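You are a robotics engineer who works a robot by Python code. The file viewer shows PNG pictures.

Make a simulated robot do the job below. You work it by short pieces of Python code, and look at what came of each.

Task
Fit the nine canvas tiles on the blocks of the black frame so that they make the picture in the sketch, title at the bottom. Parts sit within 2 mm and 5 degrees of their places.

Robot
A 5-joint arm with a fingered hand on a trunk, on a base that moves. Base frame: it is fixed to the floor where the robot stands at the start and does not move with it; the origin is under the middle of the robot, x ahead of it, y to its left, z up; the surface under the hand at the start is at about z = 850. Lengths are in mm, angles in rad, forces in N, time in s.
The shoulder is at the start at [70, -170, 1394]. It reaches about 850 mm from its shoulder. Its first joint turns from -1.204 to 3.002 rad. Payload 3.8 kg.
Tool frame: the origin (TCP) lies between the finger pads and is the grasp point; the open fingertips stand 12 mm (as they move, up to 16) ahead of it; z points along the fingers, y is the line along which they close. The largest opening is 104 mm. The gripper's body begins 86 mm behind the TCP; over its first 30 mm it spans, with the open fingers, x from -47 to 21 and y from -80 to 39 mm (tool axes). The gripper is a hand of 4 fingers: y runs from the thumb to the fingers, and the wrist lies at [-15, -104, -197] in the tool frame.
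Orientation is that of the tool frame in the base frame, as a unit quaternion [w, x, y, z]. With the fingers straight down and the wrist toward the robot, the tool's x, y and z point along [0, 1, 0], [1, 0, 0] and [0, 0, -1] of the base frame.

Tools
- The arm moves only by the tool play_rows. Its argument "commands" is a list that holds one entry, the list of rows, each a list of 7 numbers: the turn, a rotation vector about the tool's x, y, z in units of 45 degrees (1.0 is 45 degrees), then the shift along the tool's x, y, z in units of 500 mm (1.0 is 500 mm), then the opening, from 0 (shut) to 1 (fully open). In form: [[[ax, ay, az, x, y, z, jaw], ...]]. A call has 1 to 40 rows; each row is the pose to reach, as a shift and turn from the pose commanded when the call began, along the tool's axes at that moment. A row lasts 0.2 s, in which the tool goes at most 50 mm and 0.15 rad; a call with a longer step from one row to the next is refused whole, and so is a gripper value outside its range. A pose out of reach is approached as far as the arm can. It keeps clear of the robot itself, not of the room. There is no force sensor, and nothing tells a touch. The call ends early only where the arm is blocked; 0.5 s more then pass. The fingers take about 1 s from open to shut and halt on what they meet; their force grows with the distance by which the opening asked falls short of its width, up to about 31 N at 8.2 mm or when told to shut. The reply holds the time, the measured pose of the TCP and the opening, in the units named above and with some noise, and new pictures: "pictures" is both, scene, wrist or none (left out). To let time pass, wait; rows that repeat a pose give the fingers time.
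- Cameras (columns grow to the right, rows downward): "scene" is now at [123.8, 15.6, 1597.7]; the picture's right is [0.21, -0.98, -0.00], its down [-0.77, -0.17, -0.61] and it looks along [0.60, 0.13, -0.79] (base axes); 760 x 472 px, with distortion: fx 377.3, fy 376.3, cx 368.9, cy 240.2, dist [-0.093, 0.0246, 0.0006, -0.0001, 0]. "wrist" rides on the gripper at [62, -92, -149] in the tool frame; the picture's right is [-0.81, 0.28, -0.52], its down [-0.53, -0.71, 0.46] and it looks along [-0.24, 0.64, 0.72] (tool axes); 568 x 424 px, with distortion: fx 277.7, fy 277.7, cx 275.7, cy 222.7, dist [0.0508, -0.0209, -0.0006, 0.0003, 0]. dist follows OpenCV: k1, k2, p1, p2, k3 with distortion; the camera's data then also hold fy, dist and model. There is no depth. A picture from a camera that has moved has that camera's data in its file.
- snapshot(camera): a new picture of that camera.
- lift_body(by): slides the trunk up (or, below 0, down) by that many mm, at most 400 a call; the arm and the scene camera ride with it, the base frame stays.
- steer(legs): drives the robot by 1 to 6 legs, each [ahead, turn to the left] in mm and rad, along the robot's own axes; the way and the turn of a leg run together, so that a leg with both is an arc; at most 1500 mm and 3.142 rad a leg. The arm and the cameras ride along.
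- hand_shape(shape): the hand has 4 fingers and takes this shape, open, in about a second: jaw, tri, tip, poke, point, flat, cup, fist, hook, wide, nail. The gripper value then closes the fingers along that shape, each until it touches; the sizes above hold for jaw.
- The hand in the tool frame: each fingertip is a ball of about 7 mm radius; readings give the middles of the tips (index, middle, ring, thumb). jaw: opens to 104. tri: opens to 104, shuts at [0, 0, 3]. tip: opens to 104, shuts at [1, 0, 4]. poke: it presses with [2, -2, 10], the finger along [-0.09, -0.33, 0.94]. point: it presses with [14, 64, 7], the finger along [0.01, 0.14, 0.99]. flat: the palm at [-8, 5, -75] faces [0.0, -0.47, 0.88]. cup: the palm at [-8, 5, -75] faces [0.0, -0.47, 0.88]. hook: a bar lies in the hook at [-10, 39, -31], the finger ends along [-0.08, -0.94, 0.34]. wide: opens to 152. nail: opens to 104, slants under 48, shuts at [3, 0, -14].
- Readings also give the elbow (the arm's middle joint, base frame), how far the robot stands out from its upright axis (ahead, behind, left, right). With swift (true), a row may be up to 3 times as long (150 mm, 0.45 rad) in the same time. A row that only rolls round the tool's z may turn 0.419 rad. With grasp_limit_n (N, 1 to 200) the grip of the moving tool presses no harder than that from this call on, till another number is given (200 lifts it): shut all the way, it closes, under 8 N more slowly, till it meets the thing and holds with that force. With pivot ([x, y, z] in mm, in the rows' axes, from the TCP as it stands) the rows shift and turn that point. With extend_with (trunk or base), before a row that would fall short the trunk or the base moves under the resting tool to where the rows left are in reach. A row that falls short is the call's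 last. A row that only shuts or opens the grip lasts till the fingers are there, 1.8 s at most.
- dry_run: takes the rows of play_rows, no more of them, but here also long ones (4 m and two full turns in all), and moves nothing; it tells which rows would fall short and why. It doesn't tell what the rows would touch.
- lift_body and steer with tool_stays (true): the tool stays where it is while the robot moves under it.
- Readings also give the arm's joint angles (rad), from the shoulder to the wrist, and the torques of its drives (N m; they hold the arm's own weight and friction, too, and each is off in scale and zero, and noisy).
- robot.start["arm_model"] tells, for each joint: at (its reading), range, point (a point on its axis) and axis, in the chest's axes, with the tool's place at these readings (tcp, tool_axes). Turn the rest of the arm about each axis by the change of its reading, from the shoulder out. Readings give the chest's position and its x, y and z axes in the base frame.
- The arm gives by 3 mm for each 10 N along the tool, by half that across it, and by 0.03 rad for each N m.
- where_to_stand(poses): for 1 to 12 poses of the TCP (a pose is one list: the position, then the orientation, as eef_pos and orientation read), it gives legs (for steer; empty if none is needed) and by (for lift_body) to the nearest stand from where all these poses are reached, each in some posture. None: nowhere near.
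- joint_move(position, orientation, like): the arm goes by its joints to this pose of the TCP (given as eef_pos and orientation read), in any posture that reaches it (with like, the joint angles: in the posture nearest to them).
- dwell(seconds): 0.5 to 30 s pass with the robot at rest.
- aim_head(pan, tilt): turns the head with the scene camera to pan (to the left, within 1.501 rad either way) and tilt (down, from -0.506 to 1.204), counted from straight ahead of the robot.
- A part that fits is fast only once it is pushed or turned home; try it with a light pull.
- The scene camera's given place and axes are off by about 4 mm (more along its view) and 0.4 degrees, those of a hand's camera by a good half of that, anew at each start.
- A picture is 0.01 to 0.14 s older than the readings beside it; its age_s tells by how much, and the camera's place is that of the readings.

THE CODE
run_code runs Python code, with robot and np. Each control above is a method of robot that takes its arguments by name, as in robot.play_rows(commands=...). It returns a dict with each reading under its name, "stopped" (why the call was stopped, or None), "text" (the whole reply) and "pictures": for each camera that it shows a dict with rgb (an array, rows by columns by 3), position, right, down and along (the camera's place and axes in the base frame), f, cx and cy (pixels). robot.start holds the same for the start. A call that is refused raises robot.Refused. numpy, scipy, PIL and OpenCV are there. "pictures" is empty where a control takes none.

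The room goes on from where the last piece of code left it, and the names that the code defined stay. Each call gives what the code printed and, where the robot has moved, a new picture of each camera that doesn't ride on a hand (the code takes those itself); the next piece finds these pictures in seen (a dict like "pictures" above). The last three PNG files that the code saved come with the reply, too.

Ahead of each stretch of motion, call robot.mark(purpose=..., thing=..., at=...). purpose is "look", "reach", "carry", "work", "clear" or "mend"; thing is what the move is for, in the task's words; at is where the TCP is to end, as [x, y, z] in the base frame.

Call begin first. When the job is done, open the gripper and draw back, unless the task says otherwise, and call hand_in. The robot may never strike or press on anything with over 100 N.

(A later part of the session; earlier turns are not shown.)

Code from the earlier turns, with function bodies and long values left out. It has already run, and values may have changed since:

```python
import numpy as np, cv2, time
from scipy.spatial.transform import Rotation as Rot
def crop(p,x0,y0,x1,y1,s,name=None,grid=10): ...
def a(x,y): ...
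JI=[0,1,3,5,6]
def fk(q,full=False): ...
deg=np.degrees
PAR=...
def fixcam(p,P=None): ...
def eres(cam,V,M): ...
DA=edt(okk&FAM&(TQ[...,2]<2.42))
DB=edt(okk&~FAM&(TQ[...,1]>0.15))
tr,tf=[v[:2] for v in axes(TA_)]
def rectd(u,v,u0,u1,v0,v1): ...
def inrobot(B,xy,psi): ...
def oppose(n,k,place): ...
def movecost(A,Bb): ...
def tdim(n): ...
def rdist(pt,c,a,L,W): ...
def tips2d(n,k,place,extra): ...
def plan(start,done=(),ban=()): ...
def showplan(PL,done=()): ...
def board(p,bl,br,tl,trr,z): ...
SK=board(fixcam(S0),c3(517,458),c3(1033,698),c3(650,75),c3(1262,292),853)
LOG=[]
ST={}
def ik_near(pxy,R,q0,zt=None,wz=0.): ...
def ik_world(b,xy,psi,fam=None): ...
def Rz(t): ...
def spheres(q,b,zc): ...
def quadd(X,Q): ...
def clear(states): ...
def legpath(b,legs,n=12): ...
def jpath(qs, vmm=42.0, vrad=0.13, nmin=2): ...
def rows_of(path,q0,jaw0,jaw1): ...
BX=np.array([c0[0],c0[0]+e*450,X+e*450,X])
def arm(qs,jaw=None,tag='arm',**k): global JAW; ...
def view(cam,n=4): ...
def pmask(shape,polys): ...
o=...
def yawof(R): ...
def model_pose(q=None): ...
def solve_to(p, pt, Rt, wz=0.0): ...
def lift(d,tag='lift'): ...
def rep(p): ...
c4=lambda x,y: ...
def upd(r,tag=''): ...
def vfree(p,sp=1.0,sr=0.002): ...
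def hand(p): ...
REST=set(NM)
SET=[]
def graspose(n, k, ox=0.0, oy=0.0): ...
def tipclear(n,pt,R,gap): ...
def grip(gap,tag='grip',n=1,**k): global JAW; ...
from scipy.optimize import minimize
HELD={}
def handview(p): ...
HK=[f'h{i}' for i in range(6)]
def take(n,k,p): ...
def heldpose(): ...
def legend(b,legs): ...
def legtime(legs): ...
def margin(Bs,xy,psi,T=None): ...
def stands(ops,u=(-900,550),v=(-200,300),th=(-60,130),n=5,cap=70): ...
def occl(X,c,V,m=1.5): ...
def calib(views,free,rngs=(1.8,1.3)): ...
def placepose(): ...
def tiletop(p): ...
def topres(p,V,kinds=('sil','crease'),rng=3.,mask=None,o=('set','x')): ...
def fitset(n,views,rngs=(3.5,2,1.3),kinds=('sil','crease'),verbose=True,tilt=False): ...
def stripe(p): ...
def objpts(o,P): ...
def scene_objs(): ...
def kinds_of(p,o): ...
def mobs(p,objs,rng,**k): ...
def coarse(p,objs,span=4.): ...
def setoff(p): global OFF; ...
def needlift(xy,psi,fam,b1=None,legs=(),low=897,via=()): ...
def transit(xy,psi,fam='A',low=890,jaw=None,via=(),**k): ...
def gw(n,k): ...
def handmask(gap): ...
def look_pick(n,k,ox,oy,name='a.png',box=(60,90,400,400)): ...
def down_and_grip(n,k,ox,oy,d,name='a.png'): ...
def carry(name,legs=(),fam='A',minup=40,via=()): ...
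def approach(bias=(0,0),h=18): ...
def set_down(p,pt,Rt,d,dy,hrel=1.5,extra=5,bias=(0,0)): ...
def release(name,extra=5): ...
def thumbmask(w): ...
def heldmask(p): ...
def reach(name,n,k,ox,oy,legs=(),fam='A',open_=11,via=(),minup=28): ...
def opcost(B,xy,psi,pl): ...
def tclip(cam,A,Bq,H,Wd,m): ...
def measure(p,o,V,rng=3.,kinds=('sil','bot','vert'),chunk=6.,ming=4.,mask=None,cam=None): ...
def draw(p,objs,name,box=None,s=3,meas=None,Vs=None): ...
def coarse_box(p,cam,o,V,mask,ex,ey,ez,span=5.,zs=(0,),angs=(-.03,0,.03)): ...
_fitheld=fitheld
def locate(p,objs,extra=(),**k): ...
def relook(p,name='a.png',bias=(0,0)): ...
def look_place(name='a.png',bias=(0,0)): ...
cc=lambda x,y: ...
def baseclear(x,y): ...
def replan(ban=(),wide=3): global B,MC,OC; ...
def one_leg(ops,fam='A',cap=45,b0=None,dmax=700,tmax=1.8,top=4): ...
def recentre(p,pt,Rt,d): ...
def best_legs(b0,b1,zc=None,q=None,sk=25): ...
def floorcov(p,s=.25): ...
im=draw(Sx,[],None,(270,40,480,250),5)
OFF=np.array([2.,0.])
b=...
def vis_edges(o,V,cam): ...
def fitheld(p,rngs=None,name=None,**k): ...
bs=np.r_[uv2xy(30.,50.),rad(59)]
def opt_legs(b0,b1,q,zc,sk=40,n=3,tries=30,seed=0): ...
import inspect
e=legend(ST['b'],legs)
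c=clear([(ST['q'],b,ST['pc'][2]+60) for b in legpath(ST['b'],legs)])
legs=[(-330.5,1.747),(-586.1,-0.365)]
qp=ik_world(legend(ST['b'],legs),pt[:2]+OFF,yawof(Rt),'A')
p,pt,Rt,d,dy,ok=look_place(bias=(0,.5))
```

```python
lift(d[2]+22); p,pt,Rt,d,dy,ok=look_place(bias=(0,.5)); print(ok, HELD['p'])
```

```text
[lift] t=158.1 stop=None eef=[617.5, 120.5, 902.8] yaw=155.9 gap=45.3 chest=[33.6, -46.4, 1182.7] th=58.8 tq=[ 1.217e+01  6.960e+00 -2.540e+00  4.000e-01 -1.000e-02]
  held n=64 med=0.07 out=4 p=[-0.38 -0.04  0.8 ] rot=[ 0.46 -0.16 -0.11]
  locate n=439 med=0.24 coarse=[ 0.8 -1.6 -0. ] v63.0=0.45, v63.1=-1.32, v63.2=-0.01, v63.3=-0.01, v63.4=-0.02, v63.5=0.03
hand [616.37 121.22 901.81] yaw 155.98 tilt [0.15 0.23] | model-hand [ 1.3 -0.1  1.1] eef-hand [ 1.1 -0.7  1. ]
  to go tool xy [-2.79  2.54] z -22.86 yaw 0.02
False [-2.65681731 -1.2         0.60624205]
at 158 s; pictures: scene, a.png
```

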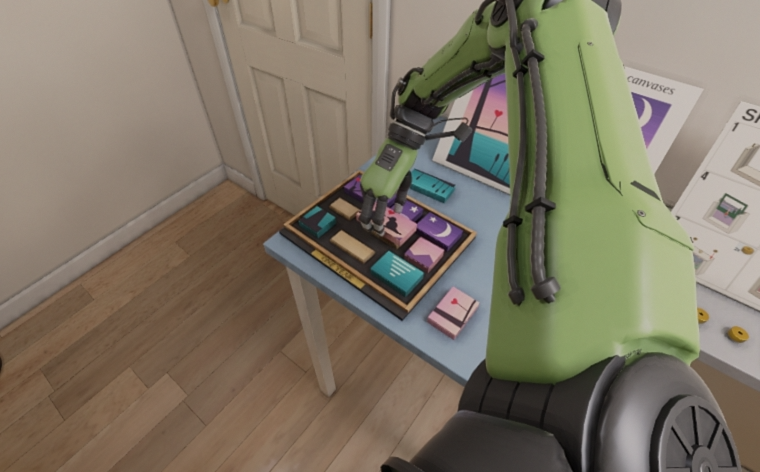

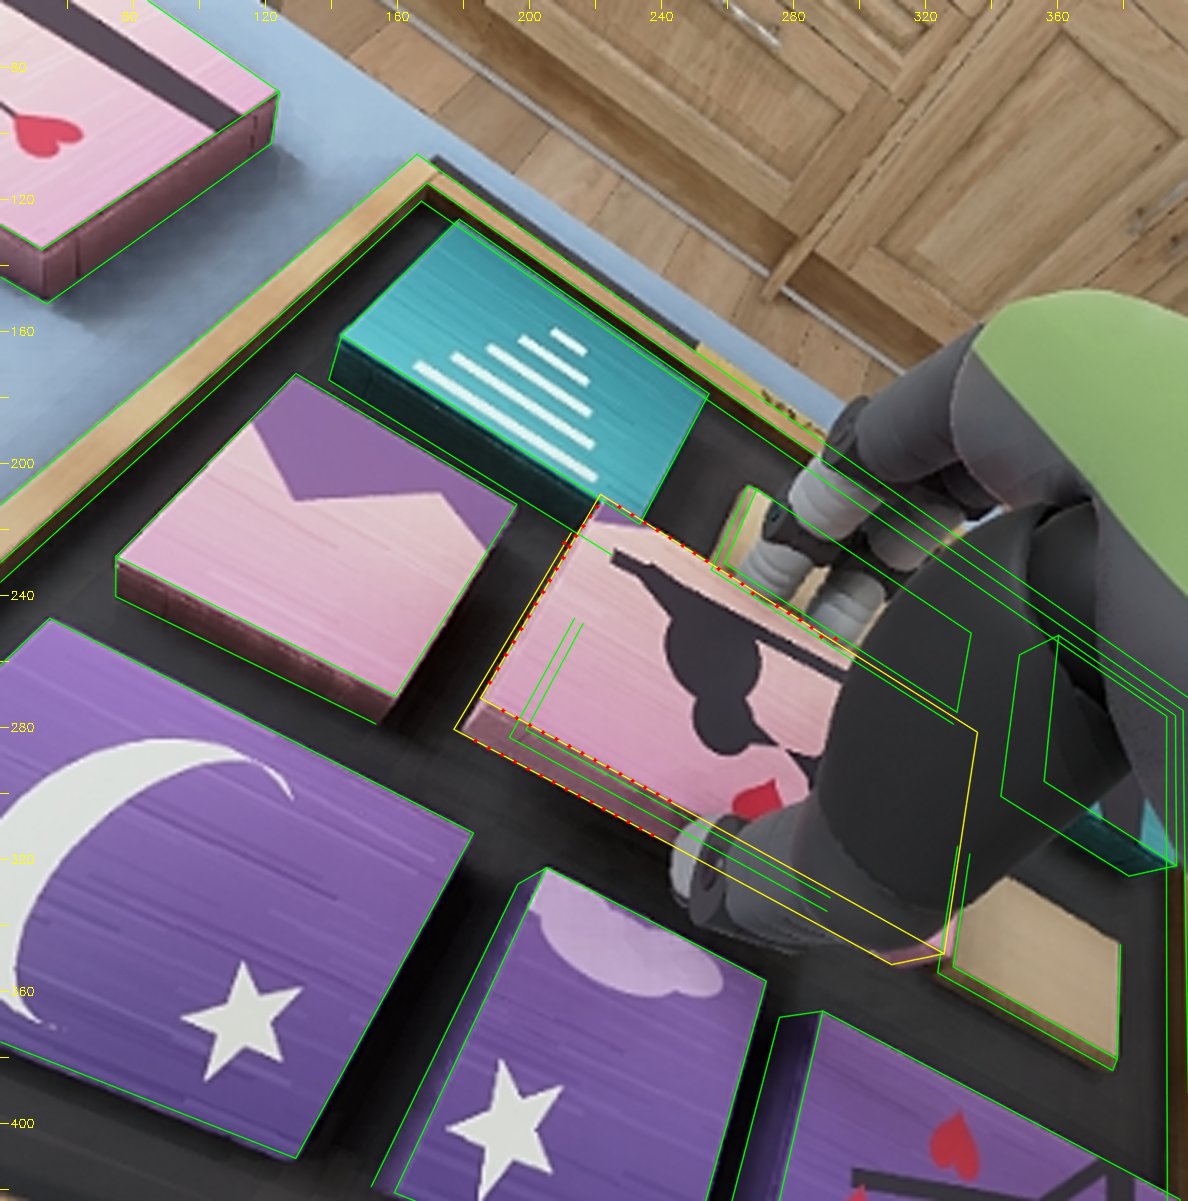

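```python
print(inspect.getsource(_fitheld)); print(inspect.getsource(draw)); print([round(float(PAR['h%d'%i]),4) for i in range(6)])
from PIL import Image
im=Image.fromarray(p['rgb'])
a=im.crop((170,200,260,300)).resize((900,1000),Image.BICUBIC); b=im.crop((290,315,345,365)).resize((550,500),Image.BICUBIC)
o=Image.new('RGB',(1450,1000)); o.paste(a,(0,0)); o.paste(b,(900,0)); o.save('b.png')
```

```text
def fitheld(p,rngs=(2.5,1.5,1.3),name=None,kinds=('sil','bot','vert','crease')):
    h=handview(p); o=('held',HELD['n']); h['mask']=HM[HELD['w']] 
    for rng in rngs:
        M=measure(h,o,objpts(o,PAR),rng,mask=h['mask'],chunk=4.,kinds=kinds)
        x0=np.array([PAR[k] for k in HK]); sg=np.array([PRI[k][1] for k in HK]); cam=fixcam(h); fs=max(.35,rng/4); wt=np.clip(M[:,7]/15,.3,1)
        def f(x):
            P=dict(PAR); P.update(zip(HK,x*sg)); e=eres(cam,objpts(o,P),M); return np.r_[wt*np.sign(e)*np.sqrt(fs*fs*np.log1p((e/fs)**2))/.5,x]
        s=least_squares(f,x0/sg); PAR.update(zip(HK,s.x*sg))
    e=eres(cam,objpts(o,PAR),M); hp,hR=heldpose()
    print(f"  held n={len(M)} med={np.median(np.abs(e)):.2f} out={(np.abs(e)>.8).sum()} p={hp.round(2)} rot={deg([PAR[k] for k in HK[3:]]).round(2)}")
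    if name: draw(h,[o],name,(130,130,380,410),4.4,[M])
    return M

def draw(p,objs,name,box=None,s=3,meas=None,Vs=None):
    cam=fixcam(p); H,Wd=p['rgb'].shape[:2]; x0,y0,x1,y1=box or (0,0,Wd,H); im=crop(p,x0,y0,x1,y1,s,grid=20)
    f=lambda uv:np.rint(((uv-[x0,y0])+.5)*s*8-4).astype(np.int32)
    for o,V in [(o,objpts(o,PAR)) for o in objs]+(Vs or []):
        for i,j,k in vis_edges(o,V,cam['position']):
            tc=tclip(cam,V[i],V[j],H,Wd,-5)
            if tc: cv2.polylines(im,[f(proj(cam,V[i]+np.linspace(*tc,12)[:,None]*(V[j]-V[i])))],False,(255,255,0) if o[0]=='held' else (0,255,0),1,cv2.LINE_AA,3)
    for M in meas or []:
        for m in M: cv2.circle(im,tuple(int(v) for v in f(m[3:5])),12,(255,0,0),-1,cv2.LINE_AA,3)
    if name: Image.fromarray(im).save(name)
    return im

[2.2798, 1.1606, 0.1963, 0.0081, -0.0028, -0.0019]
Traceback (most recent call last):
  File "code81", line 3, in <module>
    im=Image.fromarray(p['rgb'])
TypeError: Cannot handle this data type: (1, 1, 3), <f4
at 158 s; pictures: none, as the robot has not moved
```

```python
from PIL import Image
h=handview(p); o=('held','birds')
keep={k_:PAR[k_] for k_ in HK}
a=crop(p,170,200,260,300,10,grid=20); b=crop(p,290,315,345,365,10,grid=20)
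PAR['h0']-=1.7
M=_fitheld(p,(.8,.8))
c=draw(h,[o],None,(290,315,345,365),10,[M])
oo=Image.new('RGB',(1450,1000)); oo.paste(Image.fromarray(a),(0,0)); oo.paste(Image.fromarray(b),(900,0)); oo.paste(Image.fromarray(c),(900,500)); oo.save('b.png')
draw(h,[o],'c.png',(170,200,260,300),10,[M]);
```

```text
held n=64 med=0.06 out=2 p=[-1.65 -0.15  0.72] rot=[ 0.47  0.07 -0.07]
at 158 s; pictures: b.png, c.png
```

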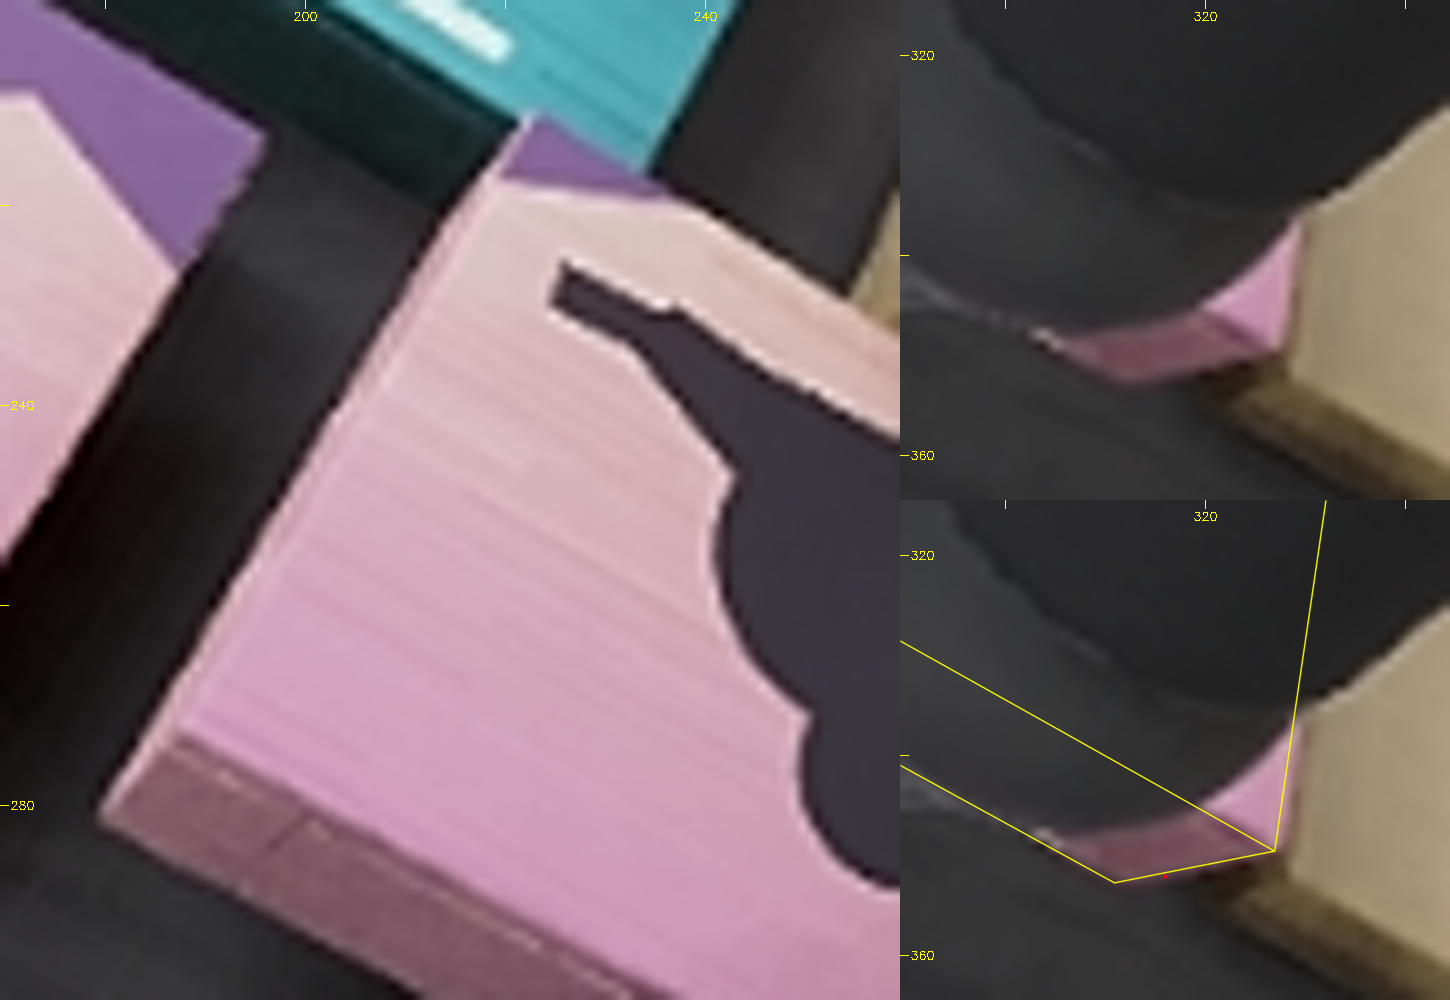

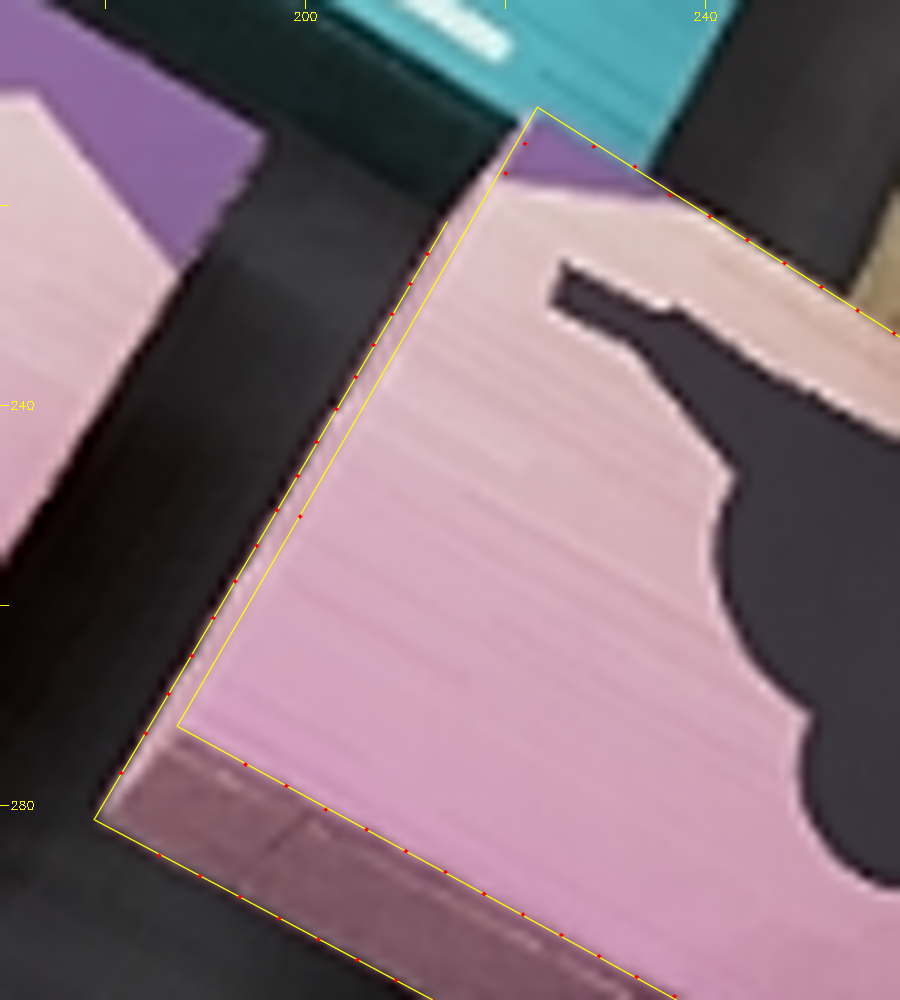

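```python
PAR['h0']-=.2
fitheld_coarse=fitheld
def fitheld(p,rngs=None,name=None,**k): return _fitheld(p,(.8,.8),name,**k)
p,pt,Rt,d,dy,ok=relook(p,bias=(0,.5)); print(ok)
for o_,M_ in p['obs']:
    if len(M_): e_=eres(fixcam(p),objpts(o_,PAR),M_); print(o_,len(M_),np.median(np.abs(e_)).round(2))
```

```text
held n=64 med=0.06 out=2 p=[-1.65 -0.15  0.72] rot=[ 0.47  0.07 -0.07]
  locate n=439 med=0.24 coarse=[ 0.8 -1.6 -0. ] v63.0=0.45, v63.1=-1.32, v63.2=-0.01, v63.3=-0.01, v63.4=-0.02, v63.5=0.03
hand [616.37 121.22 901.81] yaw 155.98 tilt [0.15 0.23] | model-hand [ 1.3 -0.1  1.1] eef-hand [ 1.1 -0.7  1. ]
  to go tool xy [-1.56  2.64] z -22.95 yaw 0.06
False
('tile', 'trunk') 43 0.16
('set', 'hearts') 25 0.26
('set', 'cloud') 27 0.31
('set', 'moon') 60 0.29
('block', 'trunk') 20 0.19
('set', 'mount') 48 0.62
('set', 'root') 3 0.63
('block', 'reeds') 1 0.1
('set', 'refl') 39 0.49
('rim', 'in') 112 0.21
('rim', 'out') 61 0.04
at 158 s; pictures: a.png
```

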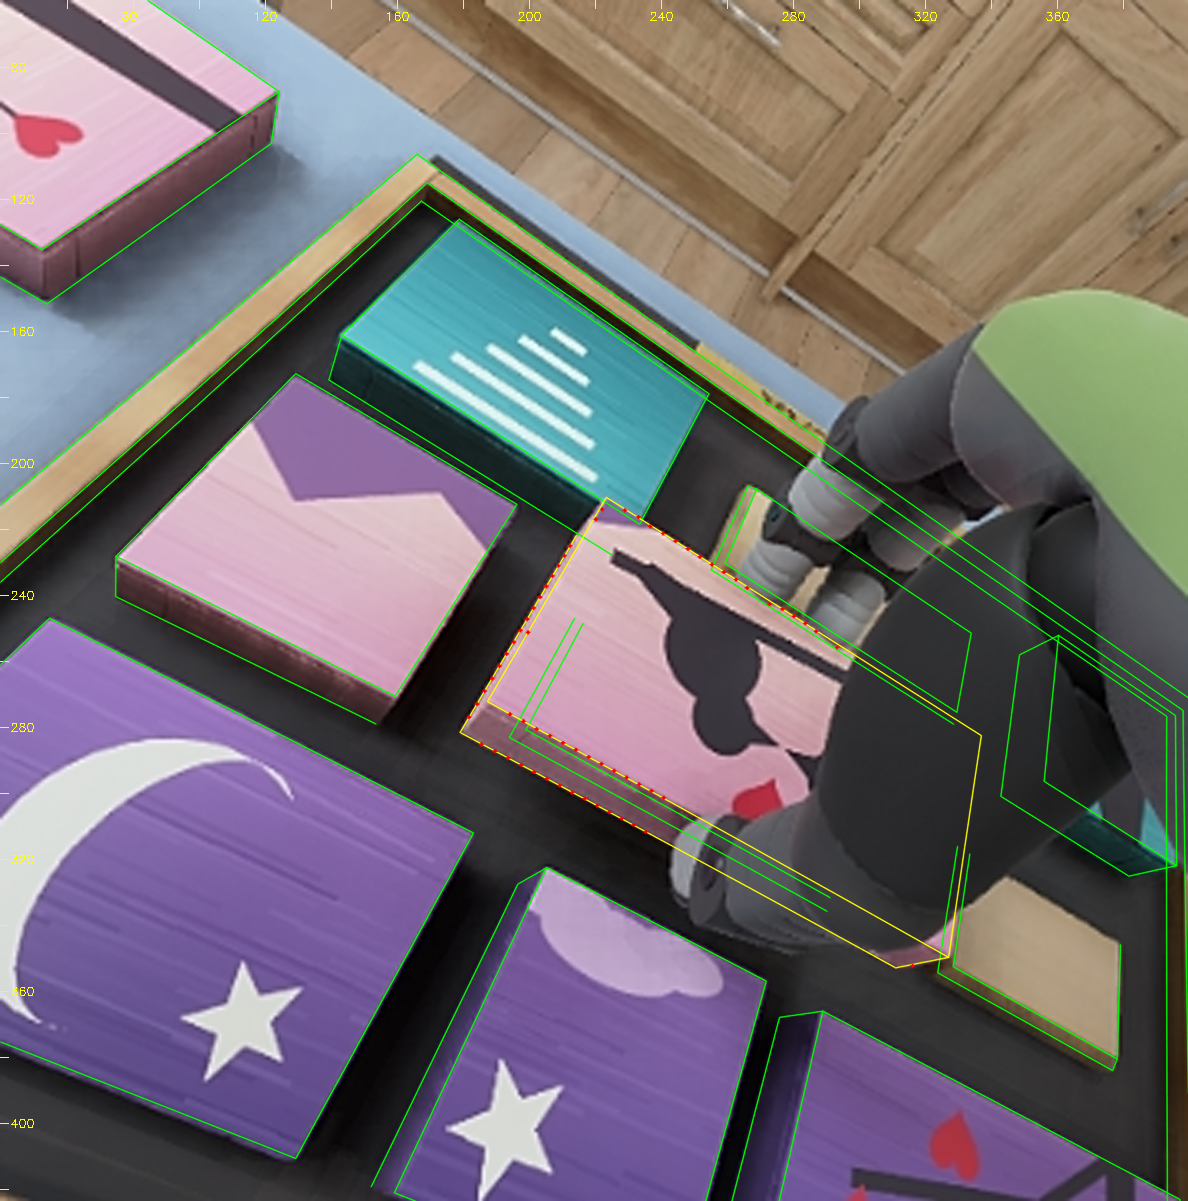

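```python
p,pt,Rt,d,dy,ok=set_down(p,pt,Rt,d,dy,hrel=4.4,bias=(0,.5)); print(ok)
```

```text
[arm 2] t=159.0 stop=None eef=[616.7, 123.3, 904.9] yaw=155.9 gap=44.7 chest=[34.0, -46.4, 1182.7] th=58.8 tq=[ 1.246e+01  6.890e+00 -3.000e+00  4.900e-01  1.000e-02]
[lift] t=160.0 stop=None eef=[616.0, 122.9, 883.8] yaw=156.2 gap=44.1 chest=[32.1, -46.2, 1157.3] th=58.8 tq=[ 1.191e+01  6.390e+00 -2.810e+00  3.400e-01  1.000e-02]
  held n=66 med=0.05 out=1 p=[-1.63 -0.29  0.86] rot=[ 0.53 -0.12  0.44]
  locate n=430 med=0.27 coarse=[-0.8 -0.   0.8] v64.0=-1.24, v64.1=-0.04, v64.2=0.50, v64.3=-0.04, v64.4=-0.02, v64.5=-0.10
hand [614.42 123.89 883.76] yaw 155.92 tilt [-0.37  0.16] | model-hand [-0.  -0.3  0.4] eef-hand [ 1.6 -1.   0. ]
  to go tool xy [ 0.11 -0.09] z -4.75 yaw 0.63
   tile du,dv,dz -0.07 -0.67 4.75
True
at 160 s; pictures: scene, b.png
```

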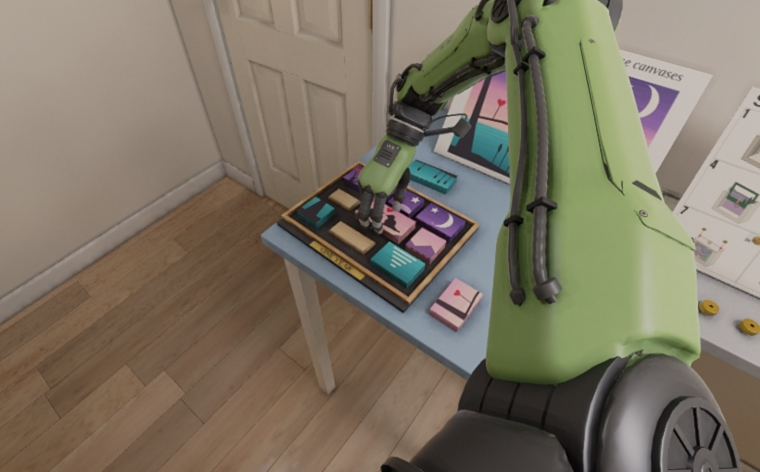

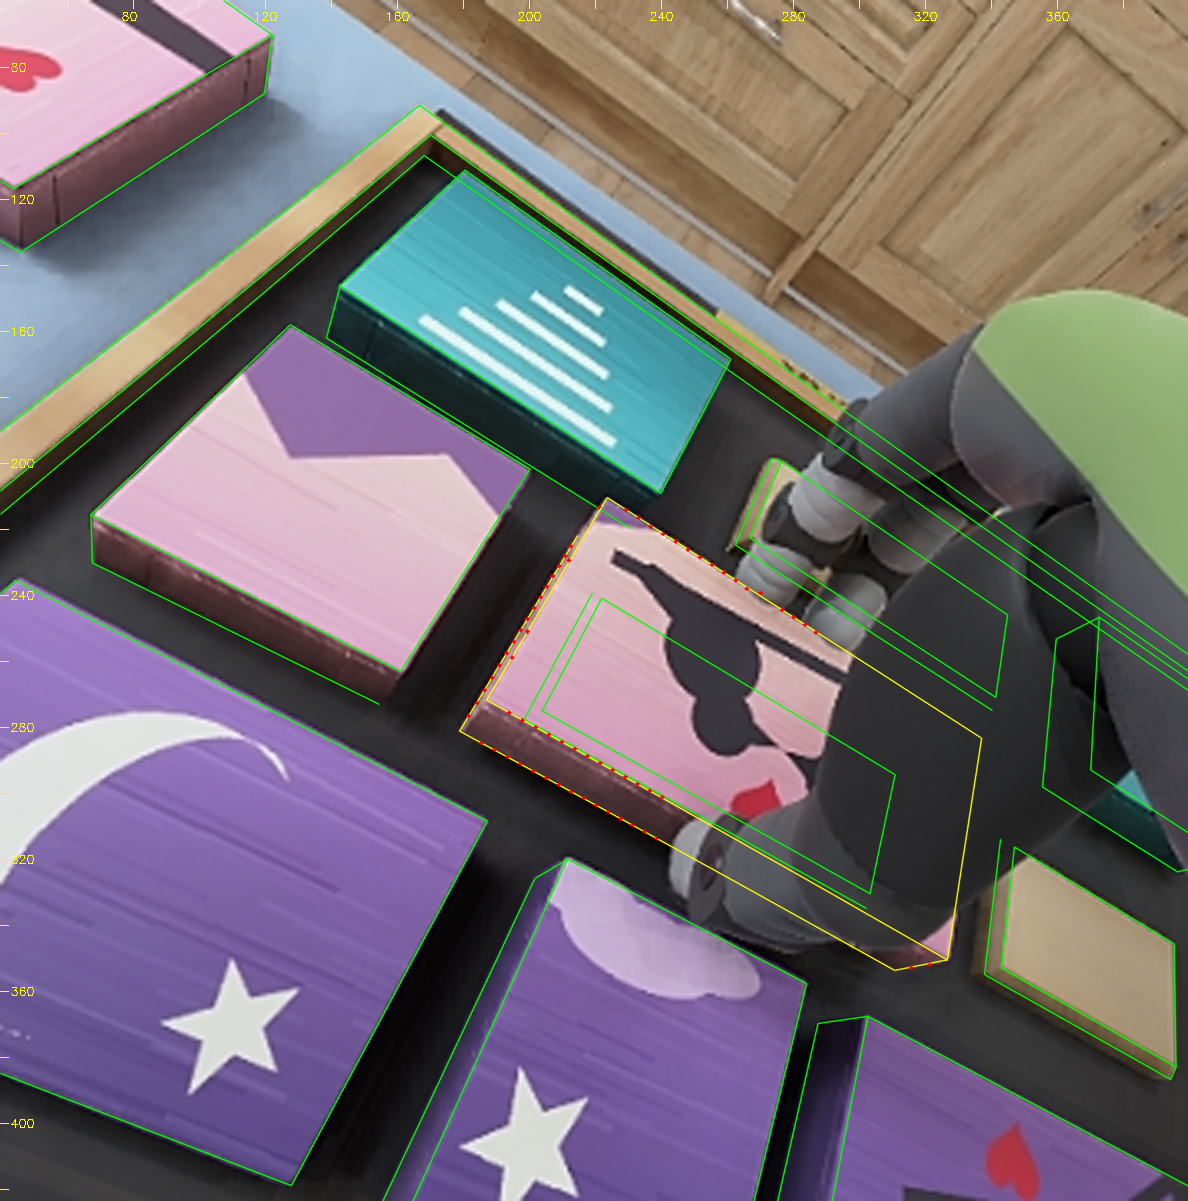

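```python
p=release('birds tile',extra=2); fitheld=fitheld_coarse
```

```text
[open] t=161.2 stop=None eef=[615.9, 123.9, 882.7] yaw=156.0 gap=52.8 chest=[32.3, -46.2, 1157.4] th=58.8 tq=[ 1.224e+01  7.190e+00 -3.110e+00  3.100e-01  1.000e-02]
   tips [[9.1, 33.9, 4.4], [-9.1, 34.5, 3.5], [-24.5, -5.2, -65.4], [-0.7, -33.7, 3.5]]
  locate n=429 med=0.28 coarse=[-0.8 -0.8 -0.8] v65.0=-0.96, v65.1=-1.13, v65.2=-0.42, v65.3=0.06, v65.4=-0.07, v65.5=0.01
  set n=77 med=0.12 birds.du=0.60±0.07, birds.dv=-0.90±0.24, birds.dz=-1.09±0.38, birds.da=0.13±0.0035
at 161 s; pictures: scene, c.png
```

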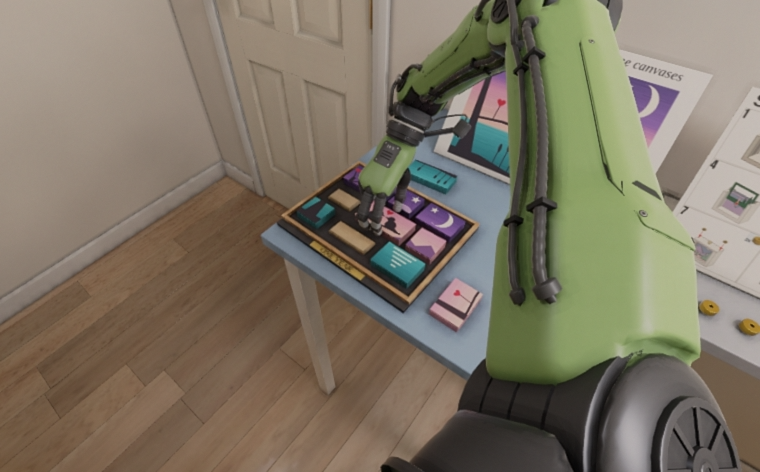

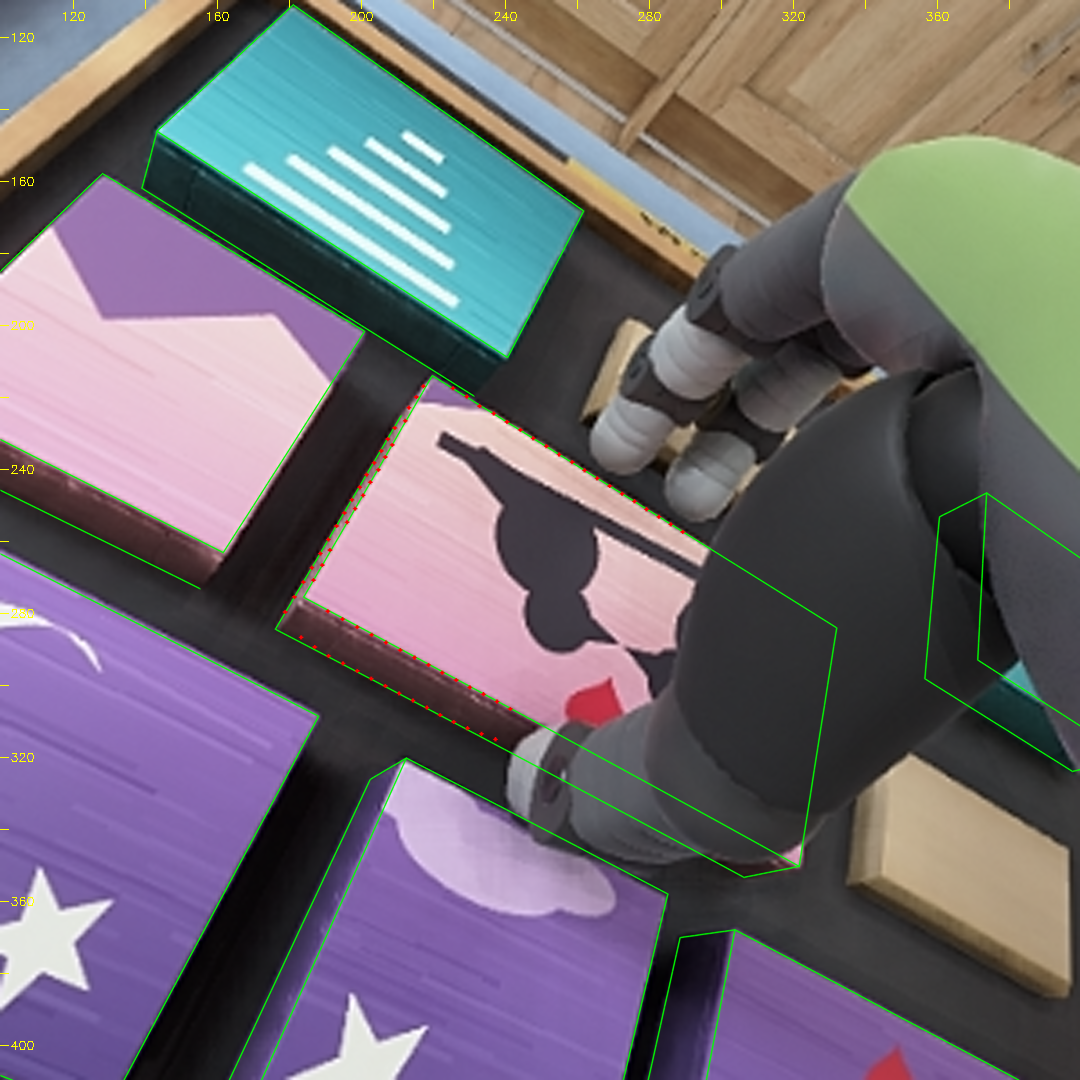

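```python
print(SET, REST)
for n_,k_ in(('trunk',1),('trunk',3),('trunk',0),('trunk',2),('reeds',2),('reeds',0)):
    for pl in(0,1):
        o_=oppose(n_,k_,pl); print(n_,k_,pl,np.round(o_[0],0),round(deg(o_[1])),'here A,B',margin(ST['b'][None],*o_,DA).round(0),margin(ST['b'][None],*o_,DB).round(0))
print('trunk pick'); one_leg([oppose('trunk',1,0)])
print('trunk both'); one_leg([oppose('trunk',1,0),oppose('trunk',1,1)])
PL=replan()
```

```text
['refl', 'cloud', 'moon', 'root', 'mount', 'hearts', 'birds'] {'trunk', 'reeds'}
trunk 1 0 [481. -25.] 157 here A,B [0.] [0.]
trunk 1 1 [658. 219.] 66 here A,B [61.] [0.]
trunk 3 0 [481. -25.] 337 here A,B [0.] [14.]
trunk 3 1 [658. 219.] 246 here A,B [0.] [0.]
trunk 0 0 [481. -25.] 67 here A,B [0.] [41.]
trunk 0 1 [658. 219.] -24 here A,B [0.] [0.]
trunk 2 0 [481. -25.] 247 here A,B [0.] [0.]
trunk 2 1 [658. 219.] 156 here A,B [0.] [0.]
reeds 2 0 [783.  69.] 342 here A,B [0.] [36.]
reeds 2 1 [567. 174.] 156 here A,B [10.] [0.]
reeds 0 0 [783.  69.] 162 here A,B [0.] [0.]
reeds 0 1 [567. 174.] -24 here A,B [0.] [0.]
trunk pick
  leg (-220,0.08) -> u,v,th=(249,18,63) margins [45.]
  leg (-160,-0.04) -> u,v,th=(188,16,56) margins [44.]
  leg (-230,0.14) -> u,v,th=(260,23,67) margins [44.]
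  leg (-240,0.16) -> u,v,th=(270,25,68) margins [44.]
trunk both
  leg (0,0.00) -> u,v,th=(31,47,59) margins [ 0. 61.]
  leg (0,-0.02) -> u,v,th=(31,47,58) margins [ 0. 50.]
  leg (0,0.02) -> u,v,th=(31,47,60) margins [ 0. 71.]
  leg (10,0.00) -> u,v,th=(21,49,59) margins [ 0. 68.]
cost 20.857905990320102
trunk  k1 nb[['birds'], []]
     pick  u,v,th=(200,30,58) in robot (424,-355,99) A45 B0 z-308
     place u,v,th=(100,30,64) in robot (582,-457,2) A43 B0 z-264
reeds  k2 nb[['birds'], []]
     pick  u,v,th=(100,30,64) in robot (502,-635,-82) A0 B45 z-476
     place u,v,th=(100,30,76) in robot (409,-491,80) A45 B0 z-316
at 161 s; pictures: none, as the robot has not moved
```

```python
print('reeds place+trunk pick'); stands([oppose('reeds',2,1),oppose('trunk',1,0)],n=3)
print('trunk place+reeds pickB'); 
l1,b1=one_leg([oppose('trunk',1,0)],cap=50)
l2,b2=one_leg([oppose('trunk',1,1),oppose('reeds',2,0)+('B',)],b0=b1)
l3,b3=one_leg([oppose('reeds',2,1)],b0=b2)
qA=ik_world(b2,*oppose('trunk',1,1),'A'); qB=ik_world(b2,*oppose('reeds',2,0),'B'); qC=ik_world(b3,*oppose('reeds',2,1),'A')
print(qA[JI].round(2),qB[JI].round(2),qC[JI].round(2))
for a_,b_ in((qA,qB),(qB,qC)):
    P_=jpath([a_,b_]); print(len(P_))
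    for q_ in P_[::3]:
        pp,RR=fk(q_)[:2]; print('  ',pp.round(0),'tilt',deg(np.arccos(-RR[2,2])).round(0))
print([ (t_,s_['q'][JI].round(2)) for t_,s_ in LOG if t_=='grip'])
```

```text
reeds place+trunk pick
  u,v,th=(360,235,112) margins [0. 1.] 7.2
  u,v,th=(360,235,114) margins [5. 0.] 7.3
  u,v,th=(375,280,112) margins [ 1. 25.] 7.4
trunk place+reeds pickB
  leg (-390,0.58) -> u,v,th=(413,92,92) margins [50.]
  leg (-280,0.26) -> u,v,th=(310,35,74) margins [47.]
  leg (-290,0.28) -> u,v,th=(320,37,75) margins [47.]
  leg (-220,0.08) -> u,v,th=(249,18,63) margins [45.]
  leg (320,-0.44) -> u,v,th=(101,33,67) margins [56. 44.]
  leg (340,-0.50) -> u,v,th=(81,39,63) margins [56. 45.]
  leg (350,-0.52) -> u,v,th=(71,41,62) margins [56. 45.]
  leg (330,-0.48) -> u,v,th=(91,37,65) margins [55. 44.]
  leg (50,0.02) -> u,v,th=(51,34,68) margins [46.]
  leg (60,0.00) -> u,v,th=(41,35,67) margins [45.]
  leg (60,-0.02) -> u,v,th=(41,35,66) margins [46.]
  leg (50,0.00) -> u,v,th=(51,34,67) margins [45.]
[-0.93  2.23  1.41  0.15  2.24] [ 0.57  0.71  0.58 -0.98  1.15] [-1.01  2.17  1.33  1.06  0.82]
24
   [ 565. -495. -280.] tilt 2.0
   [ 580. -588. -214.] tilt 17.0
   [ 558. -694. -156.] tilt 31.0
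   [ 495. -797. -138.] tilt 41.0
   [ 415. -865. -195.] tilt 41.0
   [ 380. -856. -309.] tilt 31.0
   [ 401. -790. -410.] tilt 18.0
   [ 449. -698. -475.] tilt 5.0
29
   [ 465. -671. -486.] tilt 2.0
   [ 422. -767. -434.] tilt 16.0
   [ 403. -834. -347.] tilt 31.0
   [ 419. -847. -267.] tilt 42.0
   [ 455. -815. -216.] tilt 47.0
   [ 492. -753. -200.] tilt 46.0
   [ 513. -674. -213.] tilt 40.0
   [ 511. -588. -245.] tilt 30.0
   [ 482. -504. -284.] tilt 17.0
   [ 433. -435. -314.] tilt 2.0
[('grip', array([-1.  ,  1.68,  1.27,  0.69,  1.11])), ('grip', array([-0.96,  1.74,  1.2 ,  0.25,  1.9 ])), ('grip', array([-0.93,  1.52,  1.38,  0.07,  1.68])), ('grip', array([-0.95,  1.62,  0.76,  0.64,  1.84])), ('grip', array([-1.07,  1.74,  0.56,  0.67,  2.24])), ('grip', array([-1.07,  1.58,  0.81,  1.19,  0.94])), ('grip', array([-0.99,  1.99,  1.34,  0.1 ,  2.15]))]
at 161 s; pictures: none, as the robot has not moved
```

```python
l1,b1=one_leg([oppose('trunk',1,0)],cap=42)
l2,b2=one_leg([oppose('trunk',1,1),oppose('reeds',2,0)+('B',),oppose('reeds',2,1)],b0=b1,top=6)
print('SK',np.round(SK,0)); print('BX',np.round(BX,0))
qA=ik_world(b2,*oppose('trunk',1,1),'A'); qB=ik_world(b2,*oppose('reeds',2,0),'B'); qC=ik_world(b2,*oppose('reeds',2,1),'A')
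print(qA[JI].round(2),qB[JI].round(2),qC[JI].round(2),fk(qA)[0].round(0),fk(qB)[0].round(0),fk(qC)[0].round(0))
for zc in(1350,1380,1420,1460,1500):
    print(zc,[{k_:float(v) for k_,v in clear([(q_,b2,zc) for q_ in jpath([a_,b_])]).items()} for a_,b_ in((qA,qB),(qB,qC))])
print(robot.start['chest position'], robot.start['joint angles'])
print(robot.start['text'][:1500])
```

```text
leg (-160,-0.04) -> u,v,th=(188,16,56) margins [44.]
  leg (-170,-0.02) -> u,v,th=(198,16,58) margins [42.]
  leg (-190,0.04) -> u,v,th=(219,18,61) margins [43.]
  leg (-200,0.06) -> u,v,th=(229,18,62) margins [42.]
  leg (110,0.20) -> u,v,th=(79,29,68) margins [75. 28. 28.]
  leg (100,0.24) -> u,v,th=(89,25,70) margins [76. 28. 32.]
  leg (90,0.26) -> u,v,th=(99,24,71) margins [75. 27. 29.]
  leg (120,0.16) -> u,v,th=(70,32,66) margins [76. 28. 27.]
  leg (100,0.22) -> u,v,th=(89,26,69) margins [73. 31. 26.]
  leg (120,0.18) -> u,v,th=(69,31,67) margins [80. 25. 31.]
SK [[ 881.   76.  853.]
 [ 729. -315.  853.]
 [ 864. -369. 1114.]
 [1019.   22. 1114.]]
BX [[ 701. -371.  850.]
 [ 556. -797.  850.]
 [ 688. -844. 1116.]
 [ 833. -418. 1116.]]
[-0.94  2.13  1.46  0.09  2.16] [ 0.56  0.71  0.42 -0.81  1.17] [-0.94  2.22  1.24  1.19  0.9 ] [ 528. -498. -319.] [ 437. -670. -528.] [ 453. -431. -265.]
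1350 [{'sketch': -14.0, 'box': 282.0, 'low': 800.0, 'base': 32.0}, {'sketch': -13.0, 'box': 266.0, 'low': 805.0, 'base': 32.0}]
1380 [{'sketch': -13.0, 'box': 291.0, 'low': 830.0, 'base': 32.0}, {'sketch': -13.0, 'box': 276.0, 'low': 835.0, 'base': 32.0}]
1420 [{'sketch': -9.0, 'box': 296.0, 'low': 870.0, 'base': 32.0}, {'sketch': -8.0, 'box': 288.0, 'low': 875.0, 'base': 32.0}]
1460 [{'sketch': -5.0, 'box': 295.0, 'low': 910.0, 'base': 32.0}, {'sketch': -6.0, 'box': 303.0, 'low': 915.0, 'base': 32.0}]
1500 [{'sketch': 16.0, 'box': 296.0, 'low': 950.0, 'base': 32.0}, {'sketch': 14.0, 'box': 318.0, 'low': 955.0, 'base': 32.0}]
[-1.2, 0.1, 1393.4] [-0.925, 2.054, 0.0, 1.888, 0.0, -0.318, 2.054]
t: 0.0
eef_pos: [464.1, -402.5, 1027.9]
orientation: [0.0, 0.707, 0.707, 0.0]
finger_gap: 103.6
shape: jaw
fingertips: [[6.0, 57.3, 2.6], [-10.6, 59.0, 3.6], [-27.7, 59.5, -0.3], [0.3, -59.7, 2.0]]
joint angles: [-0.925, 2.054, 0.0, 1.888, 0.0, -0.318, 2.054]
joint torques: [9.83, 7.98, -0.06, -0.42, 0.12, -0.33, 0.07]
elbow: [212.6, -472.1, 1465.8]
trunk travel left (down, up): [-846.0, 94.0]
robot x, y, heading: [0.6, 1.9, -0.009]
stands out: [540.0, 272.0, 309.0, 544.0]
chest position: [-1.2, 0.1, 1393.4]
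chest axes: [[1.0, 0.0, 0.0], [0.0, 1.0, 0.0003], [0.0, -0.0003, 1.0]]
head pan, tilt: [0.215, 0.915]
at 161 s; pictures: none, as the robot has not moved
```

```python
am=robot.start['arm_model']
RNG=np.array(am['range'])
def mk(x):
    q=np.zeros(7); q[JI]=x; return q
from scipy.interpolate import CubicSpline
def spl(qs,m=25): qs=np.array(qs); return CubicSpline(np.arange(len(qs)),qs,bc_type='natural')(np.linspace(0,len(qs)-1,m))
def plen(D):
    F=[fk(q) for q in D]; return sum(max(np.linalg.norm(F[i+1][0]-F[i][0])/42,np.linalg.norm(Rot.from_matrix(F[i][1].T@F[i+1][1]).as_rotvec())/.13,np.abs(D[i+1]-D[i]).max()/.2) for i in range(len(D)-1))
def optvia(qa,qb,b,zc,sk=50,low=897,tries=4):
    def cl(x):
        D=spl([qa,mk(x),qb],19); o=[]
        for q in D:
            S=spheres(q,b,zc); o+=[(quadd(S[:,:3],SK)-S[:,3]).min()-sk,(S[:,2]-S[:,3]).min()-low]
        return np.r_[np.array(o)/100,(D[:,JI]-RNG[JI,0]-.06).min(0),(RNG[JI,1]-.06-D[:,JI]).min(0)]
    res=[]; rng=np.random.default_rng(0)
    for t in range(tries):
        x0=((qa+qb)/2)[JI]+(rng.normal(0,.3,5) if t else 0)
        r=minimize(lambda x:plen(spl([qa,mk(x),qb],19))/10,x0,constraints=[dict(type='ineq',fun=cl)],method='SLSQP',options=dict(maxiter=40,ftol=1e-3))
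        if cl(r.x).min()>-.03: res.append((r.fun*10,r.x))
    res.sort(key=lambda u:u[0]); return res
l2,b2=one_leg([oppose('trunk',1,1),oppose('reeds',2,0)+('B',)],b0=b1,top=2)
qA=ik_world(b2,*oppose('trunk',1,1),'A'); qB=ik_world(b2,*oppose('reeds',2,0),'B'); zc=900+12-fk(qB)[0][2]
print(zc,qB[JI].round(2),{k_:float(v) for k_,v in clear([(qB,b2,zc)]).items()},{k_:float(v) for k_,v in clear([(qB,b2,zc-44)]).items()})
import time; t0=time.time()
res=optvia(qA,qB,b2,zc,tries=3); print(time.time()-t0)
for c_,x_ in res: print(round(c_,1),x_.round(2))
if res:
    for q_ in jpath([qA,mk(res[0][1]),qB])[::2]:
        pp,RR,pts,_=fk(q_,True); print('  ',pp.round(0),'tilt',deg(np.arccos(-RR[2,2])).round(0),'elbow',pts[2].round(0))
```

```text
leg (120,0.10) -> u,v,th=(70,36,62) margins [56. 45.]
  leg (110,0.12) -> u,v,th=(80,33,63) margins [56. 45.]
1403.8121355785768 [ 0.48  0.67  0.78 -1.06  1.14] {'sketch': 55.0, 'box': 392.0, 'low': 890.0, 'base': 25.0} {'sketch': 35.0, 'box': 389.0, 'low': 846.0, 'base': 25.0}
11.786766052246094
at 161 s; pictures: none, as the robot has not moved
```

```python
zc=1420
res=optvia(qA,qB,b2,zc,sk=50,low=895,tries=5)
for c_,x_ in res: print(round(c_,1),x_.round(2))
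if res:
    for q_ in jpath([qA,mk(res[0][1]),qB])[::2]:
        pp,RR,pts,_=fk(q_,True); print('  ',pp.round(0),'tilt',deg(np.arccos(-RR[2,2])).round(0),'elbow',pts[2].round(0),q_[JI].round(2),{k_:float(v) for k_,v in clear([(q_,b2,zc)]).items()})
```

```text
12.7 [-0.33  0.92  1.68 -0.78  1.39]
12.7 [-0.35  0.94  1.67 -0.77  1.4 ]
12.7 [-0.34  0.94  1.67 -0.77  1.41]
12.7 [-0.37  0.96  1.67 -0.74  1.44]
   [ 559. -451. -283.] tilt 2.0 elbow [ 248. -438.  111.] [-0.87  2.23  1.53  0.07  2.2 ] {'sketch': 300.0, 'box': 526.0, 'low': 1115.0, 'base': 25.0}
   [ 520. -505. -307.] tilt 10.0 elbow [ 174. -488.   63.] [-0.78  1.93  1.61 -0.12  2.01] {'sketch': 242.0, 'box': 443.0, 'low': 1088.0, 'base': 25.0}
   [ 472. -536. -353.] tilt 17.0 elbow [  91. -509.  -21.] [-0.65  1.56  1.69 -0.36  1.79] {'sketch': 199.0, 'box': 379.0, 'low': 1038.0, 'base': 25.0}
   [ 438. -534. -411.] tilt 19.0 elbow [  35. -484. -127.] [-0.49  1.18  1.72 -0.6   1.55] {'sketch': 180.0, 'box': 359.0, 'low': 979.0, 'base': 25.0}
   [ 438. -521. -466.] tilt 15.0 elbow [  39. -428. -220.] [-0.27  0.87  1.64 -0.83  1.35] {'sketch': 163.0, 'box': 372.0, 'low': 927.0, 'base': 25.0}
   [ 468. -544. -497.] tilt 10.0 elbow [ 103. -388. -259.] [ 0.01  0.7   1.37 -0.97  1.22] {'sketch': 123.0, 'box': 391.0, 'low': 898.0, 'base': 25.0}
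   [ 489. -594. -499.] tilt 4.0 elbow [ 180. -379. -245.] [ 0.31  0.67  1.01 -1.04  1.16] {'sketch': 79.0, 'box': 398.0, 'low': 898.0, 'base': 25.0}
   [ 491. -617. -492.] tilt 0.0 elbow [ 220. -379. -222.] [ 0.48  0.67  0.78 -1.06  1.14] {'sketch': 63.0, 'box': 394.0, 'low': 906.0, 'base': 25.0}
at 161 s; pictures: none, as the robot has not moved
```

```python
VIA_AB=res[0][1].copy()
n,k,ox,oy='trunk',1,0.,-0.5
print(gw(n,k),tdim(n),{k_:round(float(v),2) for k_,v in PAR.items() if not '.' in k_})
pt,Rt=graspose(n,k,ox,oy); print(pt, tipclear(n,pt,Rt,gw(n,k)+11))
legs=[(-160,-0.04)]
p,pt,Rt,d,good,dy=reach('trunk tile',n,k,ox,oy,legs=legs,open_=12)
```

```text
75.21283209233088 (np.float64(75.21283209233088), np.float64(50.33445437219611)) {'zt': 851.34, 'T': 16.81, 'W': 50.33, 'L0': 50.18, 'L1': 75.21, 'L2': 101.11, 'fx': 621.01, 'fy': 136.37, 'fa': -0.42, 'zp': 861.33, 'zb': 868.38, 'bm': 11.02, 'gx': 14.48, 'gy': 14.45, 'ri': 14.42, 'rw': 6.78, 'zr': 867.98, 'scene0': 0.7, 'scene1': -2.22, 'scene2': 3.04, 'scene3': 0.0, 'scene4': -0.0, 'scene5': -0.01, 'wrist0': 0.83, 'wrist1': -0.76, 'wrist2': 0.32, 'wrist3': -0.0, 'wrist4': -0.0, 'wrist5': -0.0, 'bm2': 9.19, 'h0': 1.02, 'h1': 0.91, 'h2': 0.25, 'h3': 0.01, 'h4': -0.0, 'h5': 0.01, 'ch': 3.07}
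[480.32878665 -25.11013773   0.        ] ({}, 38.7)
[lift] t=162.6 stop=None eef=[615.9, 122.3, 954.4] yaw=156.2 gap=52.9 chest=[33.8, -45.8, 1232.1] th=58.8 tq=[12.73  7.32 -3.05  0.53  0.09]
[steer] t=164.7 stop=None eef=[537.7, -33.6, 955.7] yaw=153.8 gap=52.9 chest=[-50.7, -178.7, 1231.5] th=56.5 tq=[12.07  6.75 -3.03  0.52  0.04]
  transit [-0.99  2.3   1.51  0.97  0.75] TZ -317.0 margin [41.] {'sketch': 249.0, 'box': 309.0, 'low': 892.0, 'base': 63.0}
[arm 4] t=165.9 stop=None eef=[481.3, -27.6, 912.6] yaw=156.3 gap=87.3 chest=[-51.3, -180.2, 1231.6] th=56.5 tq=[11.66  6.43 -2.51  0.41 -0.02]
  locate n=116 med=0.24 coarse=[-0.  -0.   0.8] v66.0=-0.45, v66.1=0.76, v66.2=-0.33, v66.3=-0.02, v66.4=0.01, v66.5=-0.07, trunk.x=480.43, trunk.y=-25.09, trunk.a=66.48
hand [478.9  -26.47 912.97] yaw 156.14 tilt [ 0.11 -0.11] | model-hand [ 1.3 -0.7  0.7] eef-hand [ 2.4 -1.1 -0.4]
  tile edges 37/37 moved [-0.36  0.22] to go tool xy [-1.87 -0.34] z -45.52 yaw 0.34
at 166 s; pictures: scene, a.png
```

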